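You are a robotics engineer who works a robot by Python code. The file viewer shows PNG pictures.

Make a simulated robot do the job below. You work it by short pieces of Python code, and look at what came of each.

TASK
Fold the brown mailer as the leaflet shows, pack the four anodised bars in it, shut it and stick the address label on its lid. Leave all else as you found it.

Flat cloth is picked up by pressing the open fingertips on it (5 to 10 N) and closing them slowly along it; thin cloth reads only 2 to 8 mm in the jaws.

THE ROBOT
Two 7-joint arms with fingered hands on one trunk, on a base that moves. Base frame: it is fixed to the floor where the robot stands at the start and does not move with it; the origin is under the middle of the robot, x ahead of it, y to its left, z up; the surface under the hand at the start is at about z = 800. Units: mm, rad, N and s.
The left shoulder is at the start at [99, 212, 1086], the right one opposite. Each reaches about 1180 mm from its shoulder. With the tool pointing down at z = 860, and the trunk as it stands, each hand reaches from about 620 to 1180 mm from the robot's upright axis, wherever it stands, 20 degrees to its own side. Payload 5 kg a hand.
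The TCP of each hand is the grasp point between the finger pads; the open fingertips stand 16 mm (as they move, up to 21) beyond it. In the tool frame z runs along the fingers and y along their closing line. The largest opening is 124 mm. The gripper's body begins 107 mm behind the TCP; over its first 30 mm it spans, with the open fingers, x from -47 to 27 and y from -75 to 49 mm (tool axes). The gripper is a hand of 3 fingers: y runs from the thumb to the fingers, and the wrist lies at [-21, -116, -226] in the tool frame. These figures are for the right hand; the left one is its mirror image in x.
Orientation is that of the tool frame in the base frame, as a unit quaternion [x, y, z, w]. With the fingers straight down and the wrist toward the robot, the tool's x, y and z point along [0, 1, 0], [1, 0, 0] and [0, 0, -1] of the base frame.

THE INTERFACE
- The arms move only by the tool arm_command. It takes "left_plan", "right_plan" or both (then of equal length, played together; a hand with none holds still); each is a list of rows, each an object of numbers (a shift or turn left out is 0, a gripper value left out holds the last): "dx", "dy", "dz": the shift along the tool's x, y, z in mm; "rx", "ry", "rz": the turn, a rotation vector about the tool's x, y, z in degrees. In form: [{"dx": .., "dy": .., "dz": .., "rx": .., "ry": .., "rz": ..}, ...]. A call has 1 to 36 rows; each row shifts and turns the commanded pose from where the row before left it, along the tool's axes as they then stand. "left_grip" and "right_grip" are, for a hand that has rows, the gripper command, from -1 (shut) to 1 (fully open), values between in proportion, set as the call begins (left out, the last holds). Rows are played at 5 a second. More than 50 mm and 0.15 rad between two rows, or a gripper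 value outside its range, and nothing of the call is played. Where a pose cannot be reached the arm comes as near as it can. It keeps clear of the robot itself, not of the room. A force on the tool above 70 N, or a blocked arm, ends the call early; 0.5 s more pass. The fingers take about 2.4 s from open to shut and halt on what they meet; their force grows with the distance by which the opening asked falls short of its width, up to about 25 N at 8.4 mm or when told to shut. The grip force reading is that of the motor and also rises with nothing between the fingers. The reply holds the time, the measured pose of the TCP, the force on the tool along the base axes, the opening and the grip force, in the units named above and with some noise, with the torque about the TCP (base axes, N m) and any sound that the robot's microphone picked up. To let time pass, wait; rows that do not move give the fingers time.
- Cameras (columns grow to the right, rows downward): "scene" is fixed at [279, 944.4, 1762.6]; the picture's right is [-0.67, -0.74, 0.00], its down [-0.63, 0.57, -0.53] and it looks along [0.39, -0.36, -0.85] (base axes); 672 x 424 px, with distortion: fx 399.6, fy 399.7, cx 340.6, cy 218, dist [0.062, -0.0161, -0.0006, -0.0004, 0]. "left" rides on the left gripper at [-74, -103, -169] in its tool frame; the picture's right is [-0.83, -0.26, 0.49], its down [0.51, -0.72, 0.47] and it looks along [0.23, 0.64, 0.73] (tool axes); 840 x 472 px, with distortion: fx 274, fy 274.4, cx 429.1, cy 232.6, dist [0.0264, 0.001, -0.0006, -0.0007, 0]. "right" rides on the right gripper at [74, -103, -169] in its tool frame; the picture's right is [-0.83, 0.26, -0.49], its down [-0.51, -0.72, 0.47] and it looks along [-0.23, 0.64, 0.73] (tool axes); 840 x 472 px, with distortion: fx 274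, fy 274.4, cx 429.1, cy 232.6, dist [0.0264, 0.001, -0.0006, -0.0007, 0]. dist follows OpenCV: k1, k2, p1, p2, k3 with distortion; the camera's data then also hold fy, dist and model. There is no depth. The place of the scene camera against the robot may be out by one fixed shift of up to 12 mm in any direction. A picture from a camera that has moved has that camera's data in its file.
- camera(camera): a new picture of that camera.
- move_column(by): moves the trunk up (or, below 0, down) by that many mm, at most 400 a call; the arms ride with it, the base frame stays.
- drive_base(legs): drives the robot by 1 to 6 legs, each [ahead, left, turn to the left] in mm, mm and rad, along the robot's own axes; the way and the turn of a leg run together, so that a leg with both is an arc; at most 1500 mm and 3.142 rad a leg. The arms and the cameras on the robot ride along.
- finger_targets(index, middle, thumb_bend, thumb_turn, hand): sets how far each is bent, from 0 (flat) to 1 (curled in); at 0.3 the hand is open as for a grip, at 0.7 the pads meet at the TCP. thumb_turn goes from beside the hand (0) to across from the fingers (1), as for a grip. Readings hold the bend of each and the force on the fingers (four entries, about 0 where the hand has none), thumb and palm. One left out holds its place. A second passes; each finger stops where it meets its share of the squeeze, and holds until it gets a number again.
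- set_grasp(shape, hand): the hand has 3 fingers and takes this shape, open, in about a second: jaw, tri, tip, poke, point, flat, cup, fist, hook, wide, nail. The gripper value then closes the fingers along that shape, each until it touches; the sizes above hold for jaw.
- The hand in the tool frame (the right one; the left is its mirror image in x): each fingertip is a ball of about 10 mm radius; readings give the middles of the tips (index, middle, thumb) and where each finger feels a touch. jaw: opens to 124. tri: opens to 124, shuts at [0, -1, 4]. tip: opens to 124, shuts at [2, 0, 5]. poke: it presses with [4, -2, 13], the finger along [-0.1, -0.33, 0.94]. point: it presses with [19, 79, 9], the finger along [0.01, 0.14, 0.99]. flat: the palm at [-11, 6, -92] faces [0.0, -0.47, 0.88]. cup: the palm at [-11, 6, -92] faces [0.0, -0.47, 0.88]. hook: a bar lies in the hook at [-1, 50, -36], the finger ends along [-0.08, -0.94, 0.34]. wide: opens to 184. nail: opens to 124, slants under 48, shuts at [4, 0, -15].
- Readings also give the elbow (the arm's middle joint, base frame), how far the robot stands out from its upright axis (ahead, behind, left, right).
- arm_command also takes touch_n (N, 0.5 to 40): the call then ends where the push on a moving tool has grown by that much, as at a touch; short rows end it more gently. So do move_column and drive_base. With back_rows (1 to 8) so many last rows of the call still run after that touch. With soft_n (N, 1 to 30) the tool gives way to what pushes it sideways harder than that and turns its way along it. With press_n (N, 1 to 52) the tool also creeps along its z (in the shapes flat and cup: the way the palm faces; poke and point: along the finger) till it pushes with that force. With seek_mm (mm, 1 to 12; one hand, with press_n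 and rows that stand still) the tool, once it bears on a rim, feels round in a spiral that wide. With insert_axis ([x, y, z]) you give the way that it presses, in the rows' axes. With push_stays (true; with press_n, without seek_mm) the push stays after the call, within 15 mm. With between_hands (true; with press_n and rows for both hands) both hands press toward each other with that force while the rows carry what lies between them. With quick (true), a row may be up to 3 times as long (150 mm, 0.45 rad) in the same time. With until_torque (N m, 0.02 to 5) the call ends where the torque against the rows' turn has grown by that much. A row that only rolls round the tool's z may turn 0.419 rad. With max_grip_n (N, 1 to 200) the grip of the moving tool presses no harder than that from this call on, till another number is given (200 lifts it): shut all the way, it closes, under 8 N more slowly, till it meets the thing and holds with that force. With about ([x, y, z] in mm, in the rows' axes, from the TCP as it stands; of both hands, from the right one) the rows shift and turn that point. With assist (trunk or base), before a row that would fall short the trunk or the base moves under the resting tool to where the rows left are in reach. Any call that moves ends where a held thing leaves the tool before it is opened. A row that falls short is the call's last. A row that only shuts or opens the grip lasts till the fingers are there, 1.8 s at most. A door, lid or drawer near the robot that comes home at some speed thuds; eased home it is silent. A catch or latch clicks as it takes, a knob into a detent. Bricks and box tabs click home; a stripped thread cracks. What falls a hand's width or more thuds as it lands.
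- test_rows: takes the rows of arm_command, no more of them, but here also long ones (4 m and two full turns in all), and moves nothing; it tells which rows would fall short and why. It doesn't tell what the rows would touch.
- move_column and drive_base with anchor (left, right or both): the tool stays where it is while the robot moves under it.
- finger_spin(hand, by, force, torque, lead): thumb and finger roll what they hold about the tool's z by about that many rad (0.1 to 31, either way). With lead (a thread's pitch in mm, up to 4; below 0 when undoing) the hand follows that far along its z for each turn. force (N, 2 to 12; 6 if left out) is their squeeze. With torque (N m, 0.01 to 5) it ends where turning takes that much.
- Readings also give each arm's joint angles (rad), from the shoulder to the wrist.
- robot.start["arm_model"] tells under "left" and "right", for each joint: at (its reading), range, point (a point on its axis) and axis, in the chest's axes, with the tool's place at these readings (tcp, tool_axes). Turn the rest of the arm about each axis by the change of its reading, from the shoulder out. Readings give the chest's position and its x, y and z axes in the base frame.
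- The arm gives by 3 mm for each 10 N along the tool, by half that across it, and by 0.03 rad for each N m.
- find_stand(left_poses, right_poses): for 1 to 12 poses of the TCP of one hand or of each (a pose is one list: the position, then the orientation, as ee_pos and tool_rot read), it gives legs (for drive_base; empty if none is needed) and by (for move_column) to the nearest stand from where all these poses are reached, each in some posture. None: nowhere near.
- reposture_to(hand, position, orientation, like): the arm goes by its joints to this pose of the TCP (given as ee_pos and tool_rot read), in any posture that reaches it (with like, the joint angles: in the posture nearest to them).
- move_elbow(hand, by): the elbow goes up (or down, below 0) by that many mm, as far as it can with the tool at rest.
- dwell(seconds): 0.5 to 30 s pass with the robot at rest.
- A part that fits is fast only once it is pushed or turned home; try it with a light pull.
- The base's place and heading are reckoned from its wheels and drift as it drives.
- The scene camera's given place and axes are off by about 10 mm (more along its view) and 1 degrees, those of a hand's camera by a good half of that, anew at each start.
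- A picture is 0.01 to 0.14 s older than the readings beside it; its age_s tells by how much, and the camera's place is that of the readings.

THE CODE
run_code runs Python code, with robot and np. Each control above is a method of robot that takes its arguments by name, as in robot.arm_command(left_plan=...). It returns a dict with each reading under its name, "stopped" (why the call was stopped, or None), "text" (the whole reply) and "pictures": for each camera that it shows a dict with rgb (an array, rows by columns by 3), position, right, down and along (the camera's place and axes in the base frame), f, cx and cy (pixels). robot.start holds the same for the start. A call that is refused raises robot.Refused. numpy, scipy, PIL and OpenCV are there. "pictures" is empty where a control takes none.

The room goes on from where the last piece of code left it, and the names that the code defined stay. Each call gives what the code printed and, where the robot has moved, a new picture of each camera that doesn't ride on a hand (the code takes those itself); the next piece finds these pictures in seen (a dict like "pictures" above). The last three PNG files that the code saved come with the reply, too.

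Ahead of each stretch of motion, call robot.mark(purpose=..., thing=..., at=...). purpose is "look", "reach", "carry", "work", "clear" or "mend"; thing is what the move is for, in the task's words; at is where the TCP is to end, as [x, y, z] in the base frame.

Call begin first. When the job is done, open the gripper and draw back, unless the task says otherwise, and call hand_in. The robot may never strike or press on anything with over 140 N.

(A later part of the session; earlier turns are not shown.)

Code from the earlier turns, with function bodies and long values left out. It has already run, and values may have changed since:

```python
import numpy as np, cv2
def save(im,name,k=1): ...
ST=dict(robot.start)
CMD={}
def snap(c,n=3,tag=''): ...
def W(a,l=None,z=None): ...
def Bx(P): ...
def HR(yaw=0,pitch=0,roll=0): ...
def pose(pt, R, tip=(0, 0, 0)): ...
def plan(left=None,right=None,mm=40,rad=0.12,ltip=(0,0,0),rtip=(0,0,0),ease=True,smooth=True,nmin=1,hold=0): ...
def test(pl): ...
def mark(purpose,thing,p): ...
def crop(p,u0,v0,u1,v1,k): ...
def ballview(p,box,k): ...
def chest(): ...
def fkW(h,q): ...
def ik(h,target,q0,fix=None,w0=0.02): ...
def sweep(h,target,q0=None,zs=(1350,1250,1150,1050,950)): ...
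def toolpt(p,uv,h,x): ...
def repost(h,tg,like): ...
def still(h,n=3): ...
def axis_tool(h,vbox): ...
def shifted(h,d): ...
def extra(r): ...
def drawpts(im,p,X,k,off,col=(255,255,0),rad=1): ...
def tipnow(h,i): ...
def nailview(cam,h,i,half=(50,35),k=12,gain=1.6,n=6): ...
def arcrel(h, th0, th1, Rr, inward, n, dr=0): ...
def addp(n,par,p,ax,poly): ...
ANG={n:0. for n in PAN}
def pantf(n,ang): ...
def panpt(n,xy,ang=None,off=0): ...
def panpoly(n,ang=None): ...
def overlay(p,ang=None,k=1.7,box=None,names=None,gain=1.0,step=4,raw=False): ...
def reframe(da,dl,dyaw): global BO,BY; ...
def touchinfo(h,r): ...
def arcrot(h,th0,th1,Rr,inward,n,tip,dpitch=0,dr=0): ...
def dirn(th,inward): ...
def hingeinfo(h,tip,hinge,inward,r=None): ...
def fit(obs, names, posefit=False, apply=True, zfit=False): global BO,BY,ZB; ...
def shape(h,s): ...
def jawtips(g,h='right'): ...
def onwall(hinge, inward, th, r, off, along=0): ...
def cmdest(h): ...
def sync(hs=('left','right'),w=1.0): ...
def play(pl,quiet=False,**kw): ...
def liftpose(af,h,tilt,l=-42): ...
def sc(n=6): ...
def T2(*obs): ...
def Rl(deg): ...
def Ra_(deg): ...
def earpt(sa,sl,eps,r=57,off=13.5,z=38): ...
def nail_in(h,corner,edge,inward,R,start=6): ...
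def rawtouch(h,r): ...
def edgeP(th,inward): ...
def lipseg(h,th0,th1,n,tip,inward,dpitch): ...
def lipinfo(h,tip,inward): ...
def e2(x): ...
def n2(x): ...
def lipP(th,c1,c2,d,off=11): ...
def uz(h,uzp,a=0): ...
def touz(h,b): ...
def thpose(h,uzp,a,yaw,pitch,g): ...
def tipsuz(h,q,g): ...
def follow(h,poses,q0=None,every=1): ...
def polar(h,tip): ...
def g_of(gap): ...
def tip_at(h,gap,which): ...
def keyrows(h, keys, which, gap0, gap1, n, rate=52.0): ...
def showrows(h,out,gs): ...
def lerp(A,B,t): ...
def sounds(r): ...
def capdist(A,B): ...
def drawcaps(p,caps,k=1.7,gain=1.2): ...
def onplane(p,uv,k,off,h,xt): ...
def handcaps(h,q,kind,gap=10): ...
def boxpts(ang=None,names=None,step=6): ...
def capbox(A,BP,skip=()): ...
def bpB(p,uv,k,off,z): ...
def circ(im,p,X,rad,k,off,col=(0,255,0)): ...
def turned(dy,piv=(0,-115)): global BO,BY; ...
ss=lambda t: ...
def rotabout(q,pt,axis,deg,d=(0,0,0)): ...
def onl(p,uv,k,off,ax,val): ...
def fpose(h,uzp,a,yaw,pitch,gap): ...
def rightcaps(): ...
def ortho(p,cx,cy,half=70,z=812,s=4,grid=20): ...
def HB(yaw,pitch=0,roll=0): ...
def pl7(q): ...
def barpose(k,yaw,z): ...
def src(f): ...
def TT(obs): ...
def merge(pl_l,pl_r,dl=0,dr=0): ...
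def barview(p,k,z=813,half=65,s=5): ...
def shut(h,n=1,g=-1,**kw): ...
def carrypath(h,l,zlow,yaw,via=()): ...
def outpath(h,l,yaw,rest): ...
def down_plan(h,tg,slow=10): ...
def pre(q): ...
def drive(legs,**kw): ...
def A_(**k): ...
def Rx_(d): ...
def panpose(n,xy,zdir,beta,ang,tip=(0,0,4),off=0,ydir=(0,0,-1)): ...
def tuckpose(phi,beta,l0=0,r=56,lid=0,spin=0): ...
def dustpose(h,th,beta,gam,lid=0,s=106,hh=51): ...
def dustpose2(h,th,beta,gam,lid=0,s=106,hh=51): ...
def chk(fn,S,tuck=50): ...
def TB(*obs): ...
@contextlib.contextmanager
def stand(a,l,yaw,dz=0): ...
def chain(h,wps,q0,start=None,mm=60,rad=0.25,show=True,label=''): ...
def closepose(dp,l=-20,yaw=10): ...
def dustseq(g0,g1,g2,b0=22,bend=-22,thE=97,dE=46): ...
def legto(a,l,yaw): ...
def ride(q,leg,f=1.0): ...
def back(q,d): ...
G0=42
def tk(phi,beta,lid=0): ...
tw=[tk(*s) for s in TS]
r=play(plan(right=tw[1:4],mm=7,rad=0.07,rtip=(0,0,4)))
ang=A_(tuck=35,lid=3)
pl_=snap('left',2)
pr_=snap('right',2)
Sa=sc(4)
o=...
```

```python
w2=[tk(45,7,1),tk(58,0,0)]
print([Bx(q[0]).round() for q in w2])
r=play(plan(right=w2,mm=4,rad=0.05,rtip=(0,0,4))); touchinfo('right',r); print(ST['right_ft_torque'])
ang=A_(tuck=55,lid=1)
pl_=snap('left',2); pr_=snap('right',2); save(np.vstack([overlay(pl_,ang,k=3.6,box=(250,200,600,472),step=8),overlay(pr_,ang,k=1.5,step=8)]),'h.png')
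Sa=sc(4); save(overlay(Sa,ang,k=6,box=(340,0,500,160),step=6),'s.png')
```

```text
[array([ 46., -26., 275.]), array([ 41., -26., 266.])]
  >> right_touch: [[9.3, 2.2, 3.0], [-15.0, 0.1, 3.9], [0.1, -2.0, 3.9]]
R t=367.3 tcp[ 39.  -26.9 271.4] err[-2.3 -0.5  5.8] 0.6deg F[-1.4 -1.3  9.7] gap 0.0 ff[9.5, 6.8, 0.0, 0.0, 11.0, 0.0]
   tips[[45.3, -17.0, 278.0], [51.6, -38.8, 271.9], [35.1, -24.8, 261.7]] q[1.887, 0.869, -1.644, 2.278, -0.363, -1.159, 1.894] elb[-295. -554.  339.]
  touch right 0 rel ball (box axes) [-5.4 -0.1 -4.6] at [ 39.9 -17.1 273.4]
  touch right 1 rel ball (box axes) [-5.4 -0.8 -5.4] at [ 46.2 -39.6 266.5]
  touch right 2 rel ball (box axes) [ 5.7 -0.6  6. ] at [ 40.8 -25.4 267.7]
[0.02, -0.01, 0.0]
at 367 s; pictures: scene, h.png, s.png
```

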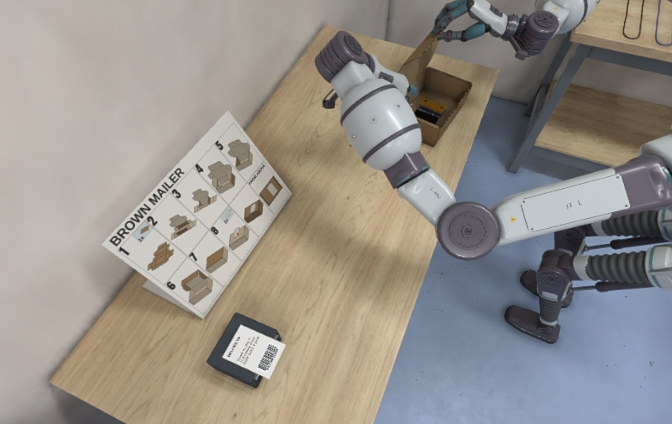

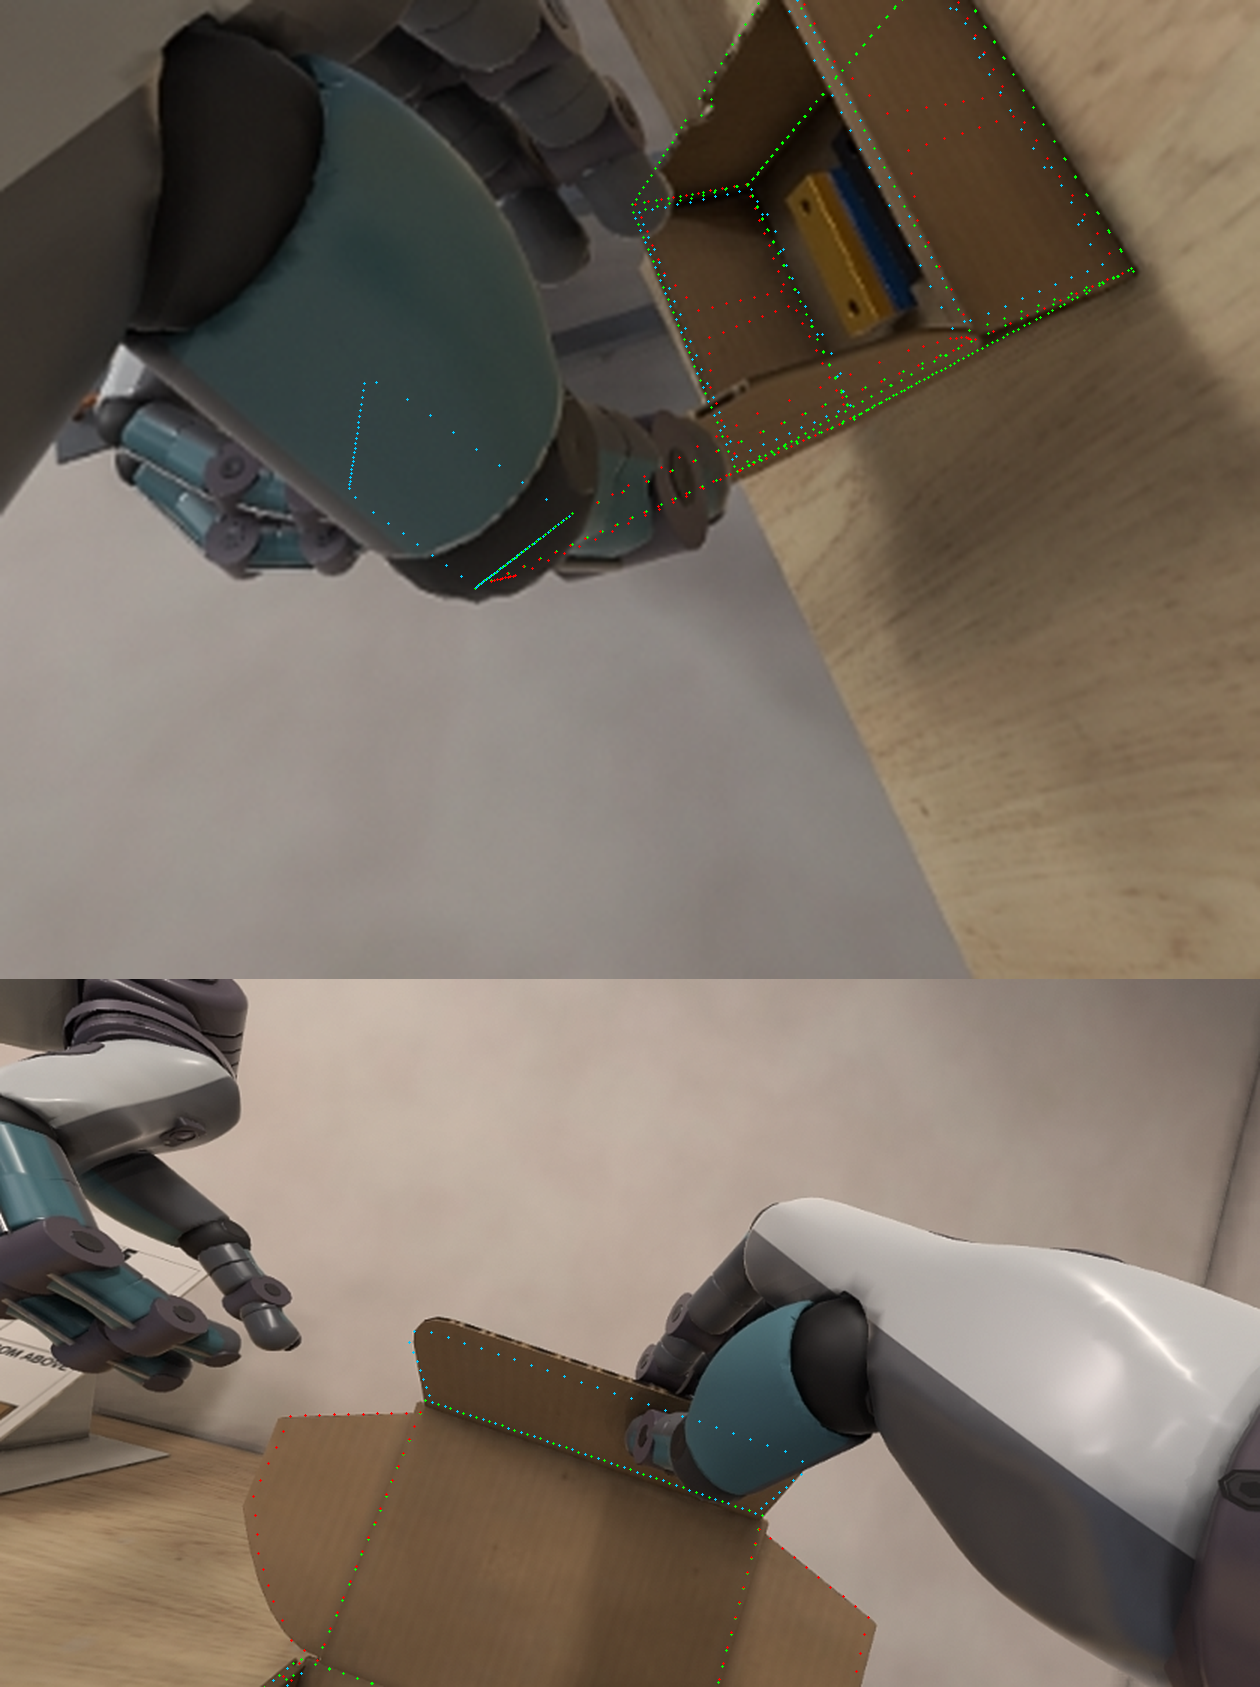

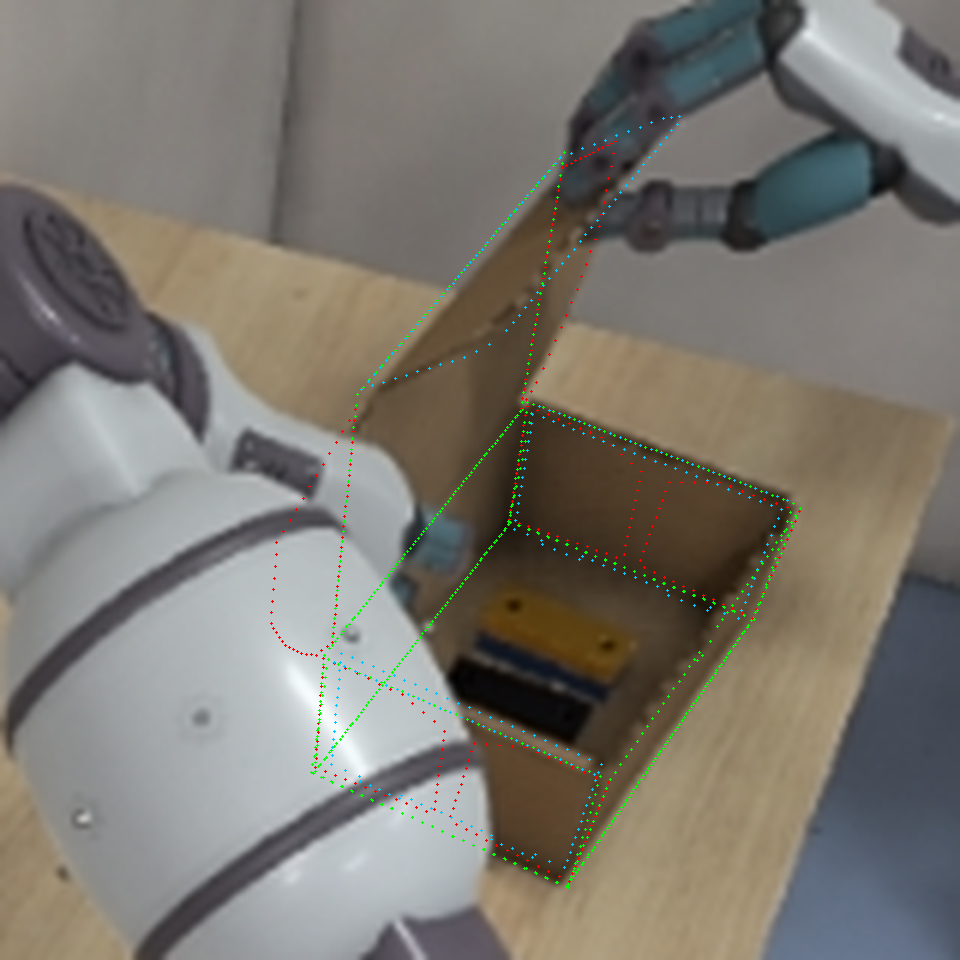

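```python
TR=52
w3=[tk(76,-10,0),tk(96,-20,0)]
r=play(plan(right=w3,mm=6,rad=0.07,rtip=(0,0,4))); touchinfo('right',r); print(ST['right_ft_torque'])
ang=A_(tuck=92,lid=0)
pl_=snap('left',2); pr_=snap('right',2); save(np.vstack([overlay(pl_,ang,k=3.6,box=(250,200,600,472),step=8),overlay(pr_,ang,k=1.5,step=8)]),'h.png')
Sa=sc(4); save(overlay(Sa,ang,k=6,box=(340,0,500,160),step=6),'s.png')
```

```text
>> right_touch: [[7.9, -0.1, 5.9], [-19.3, 4.6, 11.0], [0.1, -4.0, 1.0]]
R t=369.5 tcp[ 30.5 -26.6 233.7] err[-2.6 -0.3  2.8] 0.6deg F[-1.  -1.3  8.4] gap 0.5 ff[5.7, 13.9, 0.1, 0.0, 11.6, 0.0]
   tips[[33.3, -16.4, 239.2], [43.3, -40.2, 238.7], [29.6, -25.8, 221.7]] q[1.71, 0.84, -1.707, 2.18, -0.932, -1.22, 2.033] elb[-300. -544.  277.]
  touch right 0 rel ball (box axes) [-0.2 -0.8 -6.4] at [ 33.2 -17.2 232.8]
  touch right 1 rel ball (box axes) [ 4.7 -0.8 -5.4] at [ 48.  -41.  233.4]
  touch right 2 rel ball (box axes) [ 0.6 -0.4  7.9] at [ 30.2 -26.2 229.6]
[-0.1, -0.32, -0.13]
at 369 s; pictures: scene, h.png, s.png
```

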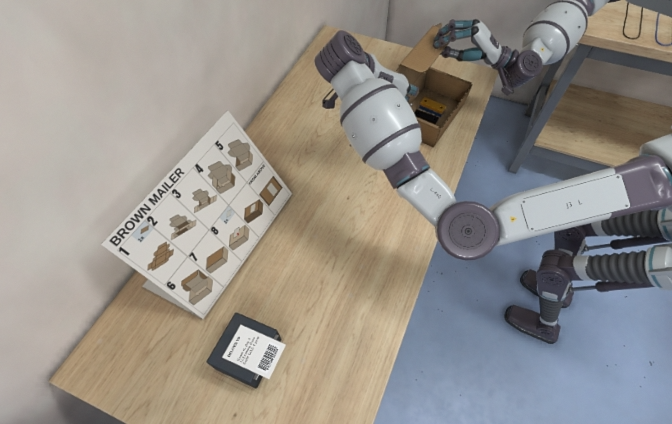

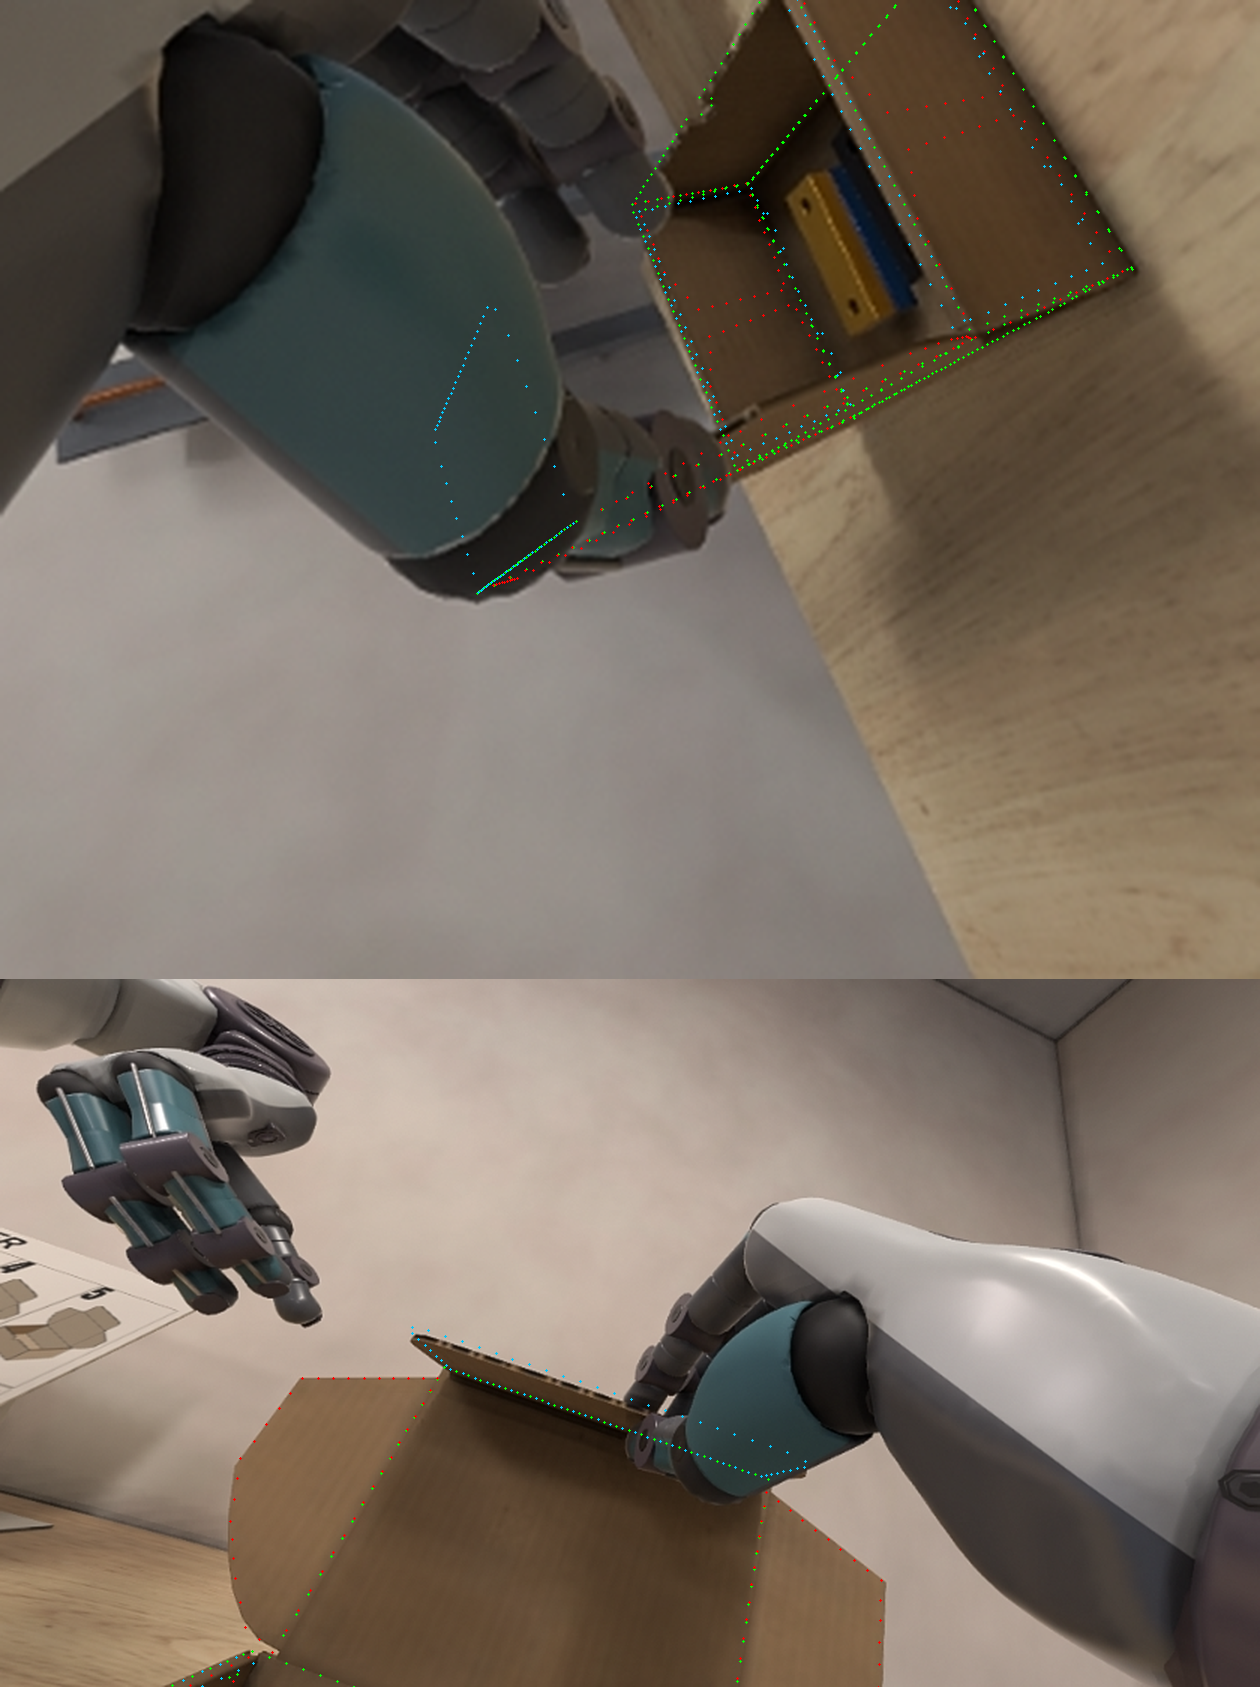

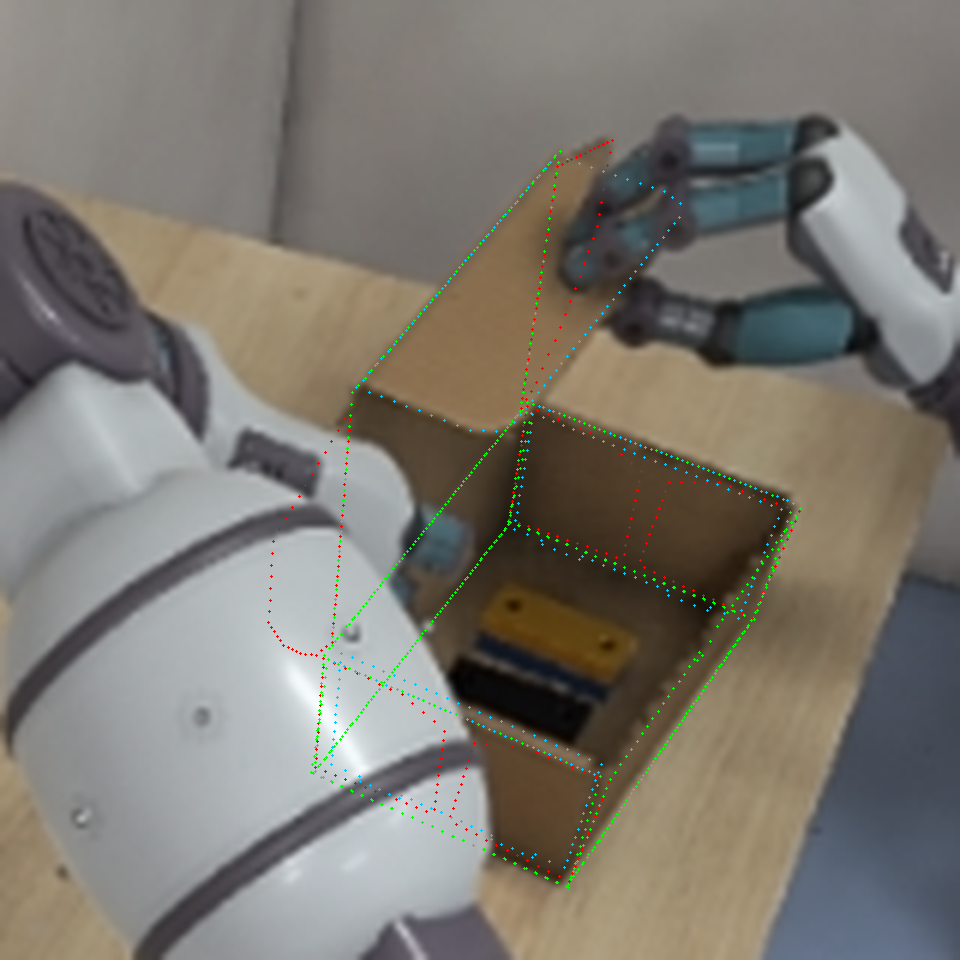

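```python
preR=back(dustpose2('right',0,20,G0),70); c0=CMD['right']
def at(q,pt): return (W(np.array(pt,float)),q[1])
Rw=[at(lerp(c0,preR,0.03),(-18,-60,250)),at(lerp(c0,preR,0.25),(-42,-140,255)),at(lerp(c0,preR,0.6),(-15,-215,250)),at(lerp(c0,preR,0.88),(35,-228,243)),preR]
pr=plan(right=Rw,mm=35,rad=0.13)
BPt=boxpts(A_(tuck=54))
for q in pr['right']: print(Bx(q[0]).round(),capbox(handcaps('right',q,'jaw',85),BPt),capbox(handcaps('right',q,'jaw',46),BPt))
follow('right',pr['right'],every=2); test(pr)
```

```text
[ 19. -33. 236.] (-2.6, (8, 'tuck')) (-9.4, (11, 'tuck'))
[ -3. -45. 245.] (5.7, (11, 'tuck')) (4.4, (11, 'tuck'))
[-20. -67. 251.] (24.2, (11, 'tuck')) (21.8, (11, 'tuck'))
[-27. -88. 253.] (33.8, (11, 'tuck')) (30.6, (11, 'tuck'))
[ -33. -108.  254.] (45.2, (11, 'tuck')) (42.8, (11, 'tuck'))
[ -38. -126.  255.] (57.2, (11, 'tuck')) (54.2, (11, 'tuck'))
[ -42. -142.  255.] (66.9, (11, 'tuck')) (64.7, (11, 'tuck'))
[ -44. -155.  255.] (74.5, (11, 'tuck')) (73.0, (11, 'tuck'))
[ -42. -169.  254.] (81.0, (11, 'tuck')) (80.4, (11, 'tuck'))
[ -39. -183.  254.] (86.5, (11, 'tuck')) (87.0, (11, 'tuck'))
[ -33. -196.  253.] (91.0, (11, 'tuck')) (92.5, (11, 'tuck'))
[ -27. -206.  252.] (93.9, (13, 'dfR')) (96.4, (11, 'tuck'))
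[ -19. -213.  251.] (89.9, (13, 'dfR')) (93.8, (13, 'dfR'))
[ -12. -216.  250.] (84.4, (13, 'dfR')) (87.9, (13, 'dfR'))
[  -3. -218.  249.] (79.0, (13, 'dfR')) (81.6, (13, 'dfR'))
[   6. -221.  247.] (74.4, (13, 'dfR')) (75.8, (13, 'dfR'))
[  16. -223.  246.] (71.2, (13, 'dfR')) (70.8, (13, 'dfR'))
[  26. -226.  245.] (69.3, (13, 'dfR')) (66.9, (13, 'dfR'))
[  35. -228.  243.] (68.6, (13, 'dfR')) (64.1, (13, 'dfR'))
[  47. -224.  240.] (63.4, (13, 'dfR')) (56.5, (13, 'dfR'))
[  57. -215.  238.] (57.1, (13, 'dfR')) (47.7, (13, 'dfR'))
[  63. -210.  236.] (54.7, (13, 'dfR')) (43.5, (13, 'dfR'))
   0 [ 1.71  0.87 -1.71  2.21 -0.94 -1.21  2.03] err 0.0 margin 0.30 elbow [-311. -553.  282.] wrist [-209. -133.  184.]
   2 [ 1.73  1.01 -1.75  2.31 -1.03 -1.12  2.05] err 0.0 margin 0.20 elbow [-357. -597.  305.] wrist [-240. -184.  196.]
   4 [ 1.79  1.18 -1.79  2.28 -1.32 -0.87  2.24] err 0.0 margin 0.24 elbow [-418. -639.  339.] wrist [-226. -266.  199.]
   6 [ 1.88  1.28 -1.84  2.2  -1.74 -0.71  2.56] err 0.0 margin 0.31 elbow [-459. -660.  365.] wrist [-202. -334.  209.]
   8 [ 2.01  1.32 -1.92  2.1  -2.21 -0.7   2.94] err 0.0 margin 0.07 elbow [-473. -667.  386.] wrist [-166. -390.  227.]
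   10 [ 2.59  1.18 -2.57  1.96 -2.33 -0.92  3.  ] err 2.0 margin 0.00 elbow [-434. -647.  480.] wrist [-121. -434.  250.]
   12 [ 2.59  1.11 -2.57  1.84 -2.52 -1.03  3.  ] err 24.5 margin 0.00 elbow [-408. -632.  494.] wrist [ -77. -452.  260.]
   14 [ 2.6   1.02 -2.57  1.71 -2.69 -1.14  3.  ] err 34.8 margin 0.00 elbow [-375. -608.  514.] wrist [ -27. -458.  285.]
   16 [ 2.61  0.92 -2.57  1.58 -2.85 -1.25  3.  ] err 36.3 margin 0.00 elbow [-343. -580.  537.] wrist [  25. -457.  322.]
   18 [ 2.57  0.78 -2.57  1.4  -2.86 -1.39  3.  ] err 59.3 margin 0.00 elbow [-295. -533.  549.] wrist [  87. -442.  345.]
   20 [ 2.53  0.65 -2.57  1.25 -2.86 -1.48  2.97] err 95.8 margin 0.00 elbow [-254. -484.  551.] wrist [ 138. -410.  360.]
   21 [ 2.52  0.62 -2.57  1.21 -2.86 -1.5   2.95] err 105.0 margin 0.00 elbow [-245. -471.  550.] wrist [ 150. -401.  362.]
test: every row is in reach
right fingertips at the last pose, as now bent (base frame): [[939.0, -144.0, 1022.0], [934.0, -126.0, 1039.0], [956.0, -139.0, 1032.0]]
at 369 s; pictures: scene
```

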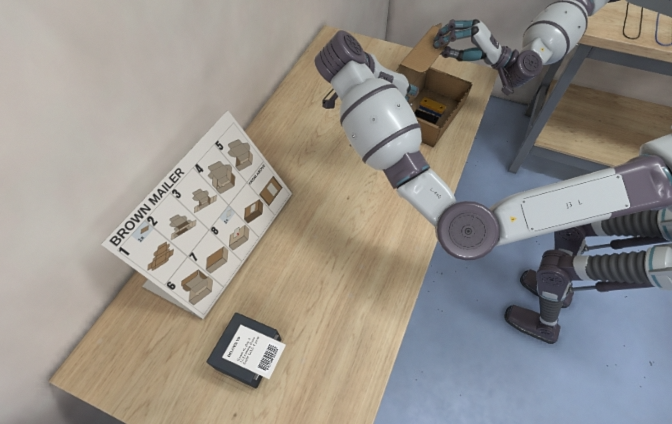

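```python
best=None
def evalpath(h,poses,q0=None):
    q=np.array(ST[h+'_joint angles']) if q0 is None else np.array(q0); worst=9; we=0; dq=0; Q=[]
    for t in poses:
        qn,e,m,pts=ik(h,t,q,None,3.0); dq=max(dq,np.abs(qn-q).max()); q=qn; worst=min(worst,m); we=max(we,e); Q.append((q,Bx(pts[3])))
    return worst,we,dq,Q
for mid in [((20,48,22),(75,25,5)),((25,40,15),(85,20,0)),((30,45,25),(90,30,0))]:
    Rw=[at(lerp(c0,pose((0,0,0),HR(*mid[0])),0.2),(-18,-58,252)),pose((-35,-135,255),HR(*mid[0])),pose((-10,-215,248),HR(*mid[1])),at(lerp(pose((0,0,0),HR(*mid[1])),preR,0.7),(35,-228,243)),preR]
    pr=plan(right=Rw,mm=35,rad=0.135); w,e,dq,Q=evalpath('right',pr['right'])
    print(mid,len(pr['right']),round(w,2),round(e,1),round(dq,2),Q[-1][0].round(2),'min|q6|',min(abs(q[5]) for q,_ in Q).round(2),'elbz',min(x[2] for _,x in Q).round(),[capbox(handcaps('right',q,'jaw',60),BPt)[0] for q in pr['right']][2::2])
```

```text
((20, 48, 22), (75, 25, 5)) 27 0.15 0.0 0.21 [ 2.06  0.9  -1.51  1.41 -0.7   1.53  0.39] min|q6| 0.01 elbz 284.0 [13.9, 25.6, 44.5, 59.2, 68.4, 65.8, 66.8, 70.4, 75.1, 73.0, 66.3, 53.4, 47.0]
((25, 40, 15), (85, 20, 0)) 27 0.01 0.1 0.24 [ 2.46  0.83 -2.15  1.41 -0.35  1.39  0.15] min|q6| 0.05 elbz 285.0 [12.9, 19.9, 36.6, 49.9, 59.4, 63.8, 63.5, 67.9, 74.4, 74.7, 67.9, 54.4, 47.0]
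((30, 45, 25), (90, 30, 0)) 26 0.17 0.1 0.26 [ 1.76  0.85 -1.03  1.41 -0.93  1.69  0.54] min|q6| 0.08 elbz 286.0 [12.9, 18.0, 30.3, 46.4, 62.4, 69.9, 71.0, 74.7, 76.3, 68.8, 61.1, 49.0]
at 369 s; pictures: none, as the robot has not moved
```

```python
for mid in [((12,35,15),(60,8,0),(110,10,0)),((20,30,10),(65,12,0),(115,15,-5)),((20,35,10),(65,15,-5),(115,20,-10))]:
    Rw=[at(lerp(c0,pose((0,0,0),HR(*mid[0])),0.2),(-18,-55,252)),pose((-35,-105,255),HR(*mid[0])),pose((-35,-170,250),HR(*mid[1])),pose((5,-222,245),HR(*mid[2])),preR]
    pr=plan(right=Rw,mm=35,rad=0.135); w,e,dq,Q=evalpath('right',pr['right'])
    print(mid,len(pr['right']),round(w,2),round(e,1),round(dq,2),Q[-1][0].round(2),'min|q6|',min(abs(q[5]) for q,_ in Q).round(2),'elbz',min(x[2] for _,x in Q).round(),[capbox(handcaps('right',q,'jaw',60),BPt)[0] for q in pr['right']][2::2])
```

```text
((12, 35, 15), (60, 8, 0), (110, 10, 0)) 31 0.08 0.1 0.39 [ 2.03  0.9  -1.46  1.41  2.42 -1.55 -2.73] min|q6| 0.47 elbz 284.0 [12.9, 14.8, 21.0, 24.8, 27.2, 30.1, 36.9, 47.6, 58.1, 66.0, 73.1, 70.8, 61.0, 51.8, 47.0]
((20, 30, 10), (65, 12, 0), (115, 15, -5)) 30 0.09 0.1 0.46 [ 2.03  0.9  -1.47  1.41  2.42 -1.55 -2.73] min|q6| 0.42 elbz 285.0 [12.0, 12.4, 15.4, 19.4, 25.0, 32.0, 41.9, 54.2, 65.5, 72.3, 75.7, 65.3, 55.8, 48.5]
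((20, 35, 10), (65, 15, -5), (115, 20, -10)) 29 0.09 0.2 0.61 [ 2.09  0.91 -1.56  1.41  2.47 -1.52 -2.76] min|q6| 0.29 elbz 285.0 [12.9, 13.9, 18.8, 25.3, 30.5, 37.1, 49.0, 61.4, 71.1, 77.2, 70.1, 60.1, 51.3, 47.0]
at 369 s; pictures: none, as the robot has not moved
```

```python
mark('clear','tuck flap of the mailer',W(15,-32,243))
r=play(plan(right=[shifted('right',(-4,-2,8))],mm=3,nmin=3,hold=1),right_grip=g_of(62)); touchinfo('right',r)
c0=CMD['right']; mid=((12,35,15),(60,8,0),(110,10,0))
Rw=[at(lerp(c0,pose((0,0,0),HR(*mid[0])),0.15),(-22,-58,256)),pose((-32,-130,256),HR(*mid[0])),pose((-15,-195,250),HR(*mid[1])),pose((15,-228,245),HR(*mid[2])),preR]
pr=plan(right=Rw,mm=35,rad=0.135); w,e,dq,Q=evalpath('right',pr['right'])
print(len(pr['right']),round(w,2),round(e,1),round(dq,2),Q[-1][0].round(2),'min|q6|',min(abs(q[5]) for q,_ in Q).round(2),[capbox(handcaps('right',q,'jaw',60),BPt)[0] for q in pr['right']])
test(pr)
Sa=sc(4); pr_=snap('right',2); save(overlay(Sa,A_(tuck=60),k=6,box=(340,0,500,160),step=6),'s.png'); save(overlay(pr_,A_(tuck=60),k=1.5,step=8),'h.png')
```

```text
R t=371.9 tcp[ 29.4 -28.7 236.3] err[ 1.3 -0.4 -3.3] 0.3deg F[-0.8 -0.1 -0.9] gap 61.6 ff[0.1, 0.0, 0.0, 0.0, 0.0, 0.1]
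   tips[[42.9, -19.5, 274.3], [49.5, -41.8, 273.8], [20.9, -28.0, 194.9]] q[1.712, 0.848, -1.698, 2.194, -0.911, -1.213, 2.026] elb[-304. -547.  280.]
  no touch right
31 0.07 0.1 0.41 [ 2.02  0.9  -1.45  1.41  2.41 -1.55 -2.72] min|q6| 0.45 [-7.4, 6.0, 18.3, 17.4, 20.7, 25.4, 27.4, 31.4, 35.1, 37.4, 39.3, 41.6, 44.5, 44.3, 46.2, 49.0, 52.4, 56.0, 59.6, 62.9, 66.6, 70.3, 73.5, 73.6, 71.8, 66.4, 61.2, 56.3, 51.7, 48.5, 47.0]
test: every row is in reach
right fingertips at the last pose, as now bent (base frame): [[906.0, -142.0, 1018.0], [902.0, -128.0, 1035.0], [985.0, -139.0, 1039.0]]
at 372 s; pictures: scene, s.png, h.png
```

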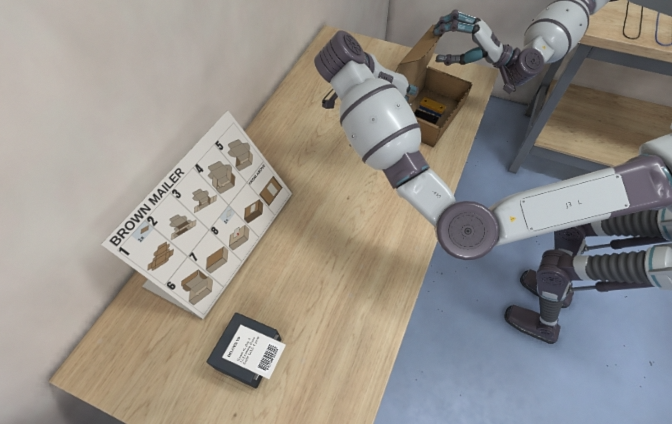

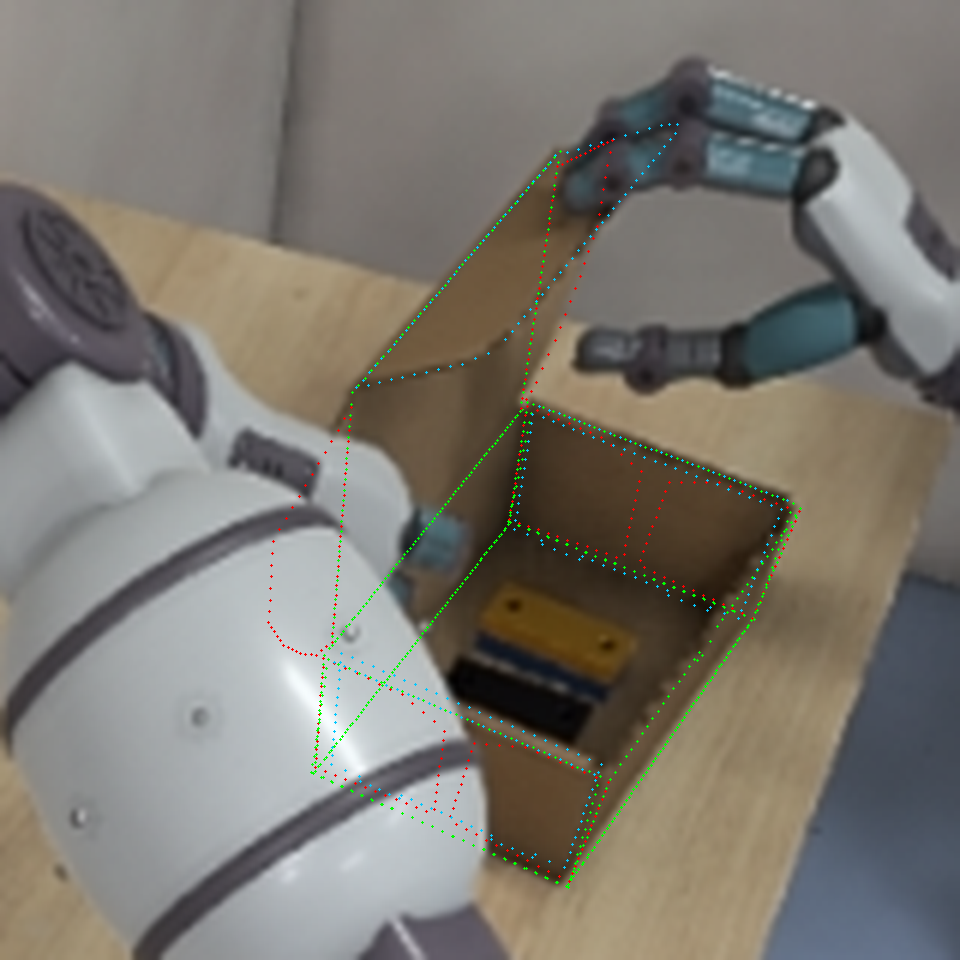

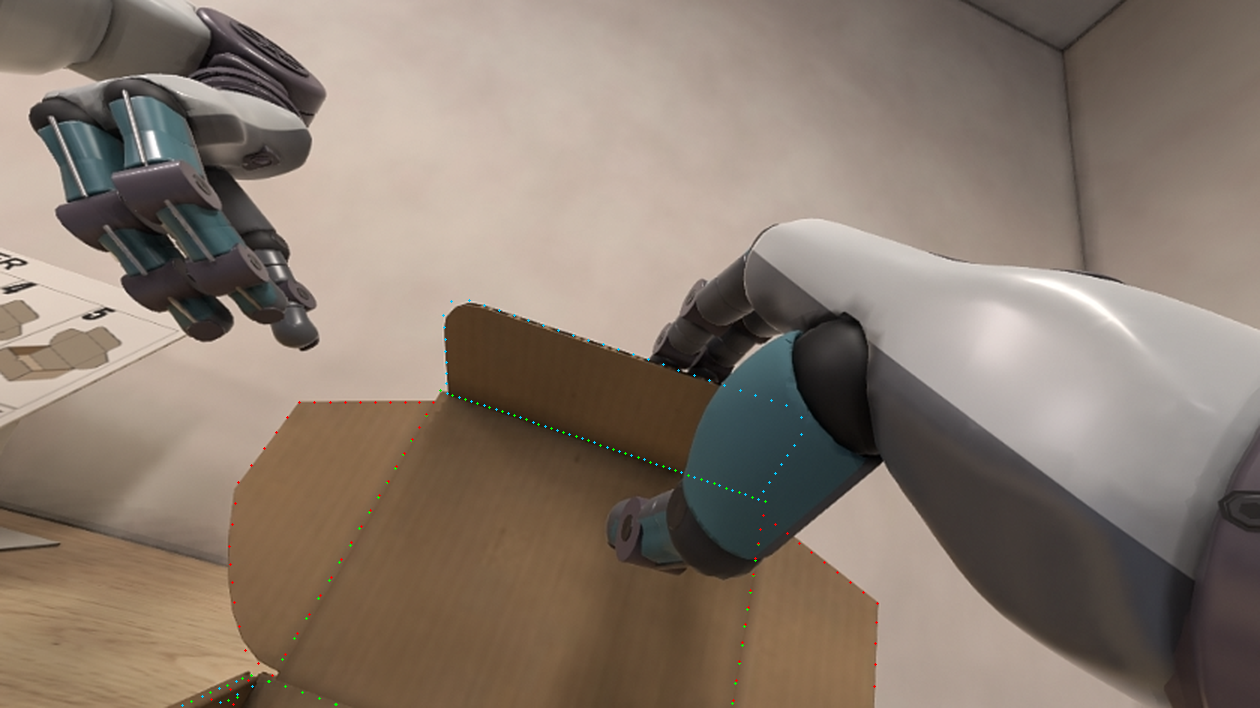

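```python
ANG['tuck']=60
mark('reach','right dust flap of the mailer',preR[0])
r=play(pr)
pl_=snap('left',4); pr_=snap('right',4); save(np.vstack([overlay(pl_,k=3.4,box=(250,170,620,472),step=8,gain=1.3),overlay(pr_,k=3.4,box=(250,170,620,472),step=8,gain=1.3)]),'h.png')
Sa=sc(6); save(overlay(Sa,k=6,box=(340,0,500,160),step=6),'s.png')
```

```text
R t=378.6 tcp[  64.7 -210.5  234.2] err[ 1.3 -0.3 -2.1] 0.2deg F[0.3 0.3 0. ] gap 61.7 ff[0.1, 0.0, 0.0, 0.0, 0.0, 0.0]
   tips[[27.6, -202.2, 218.1], [26.7, -187.5, 236.0], [106.0, -218.0, 239.5]] q[2.032, 0.902, -1.468, 1.408, 2.423, -1.545, -2.731] elb[-293. -566.  395.]
at 379 s; pictures: scene, s.png
```

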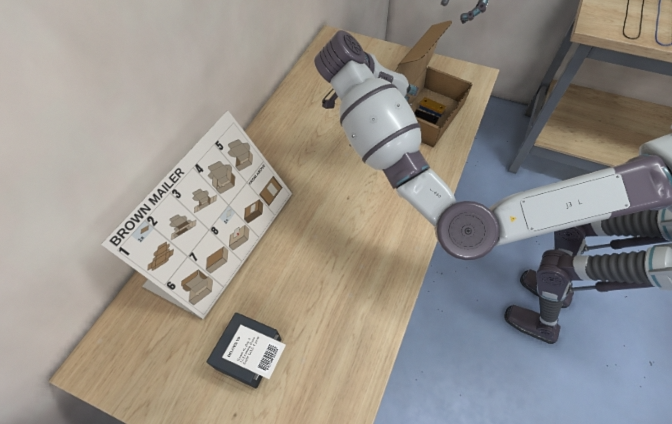

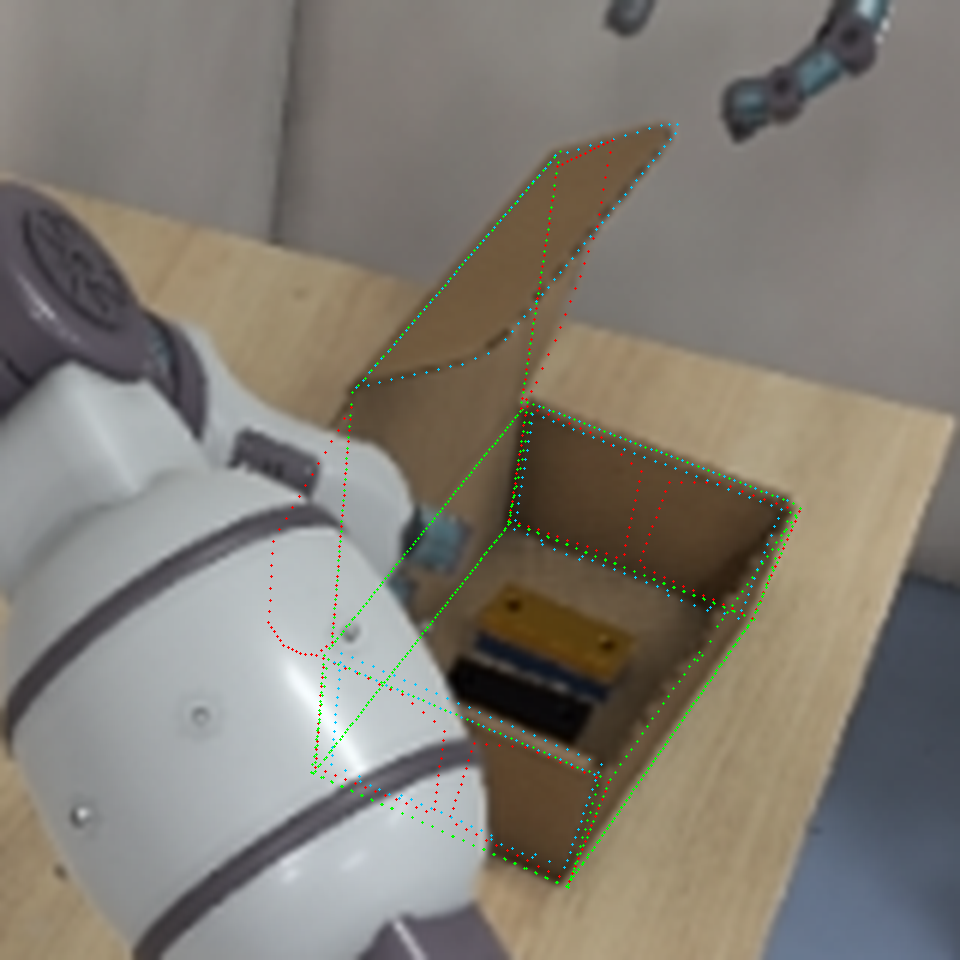

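```python
save(overlay(pl_,k=4.5,box=(310,160,590,420),step=8,gain=1.3),'l.png'); save(overlay(pr_,k=4.5,box=(270,160,550,420),step=8,gain=1.3),'r.png')
```

```text
at 379 s; pictures: l.png, r.png
```

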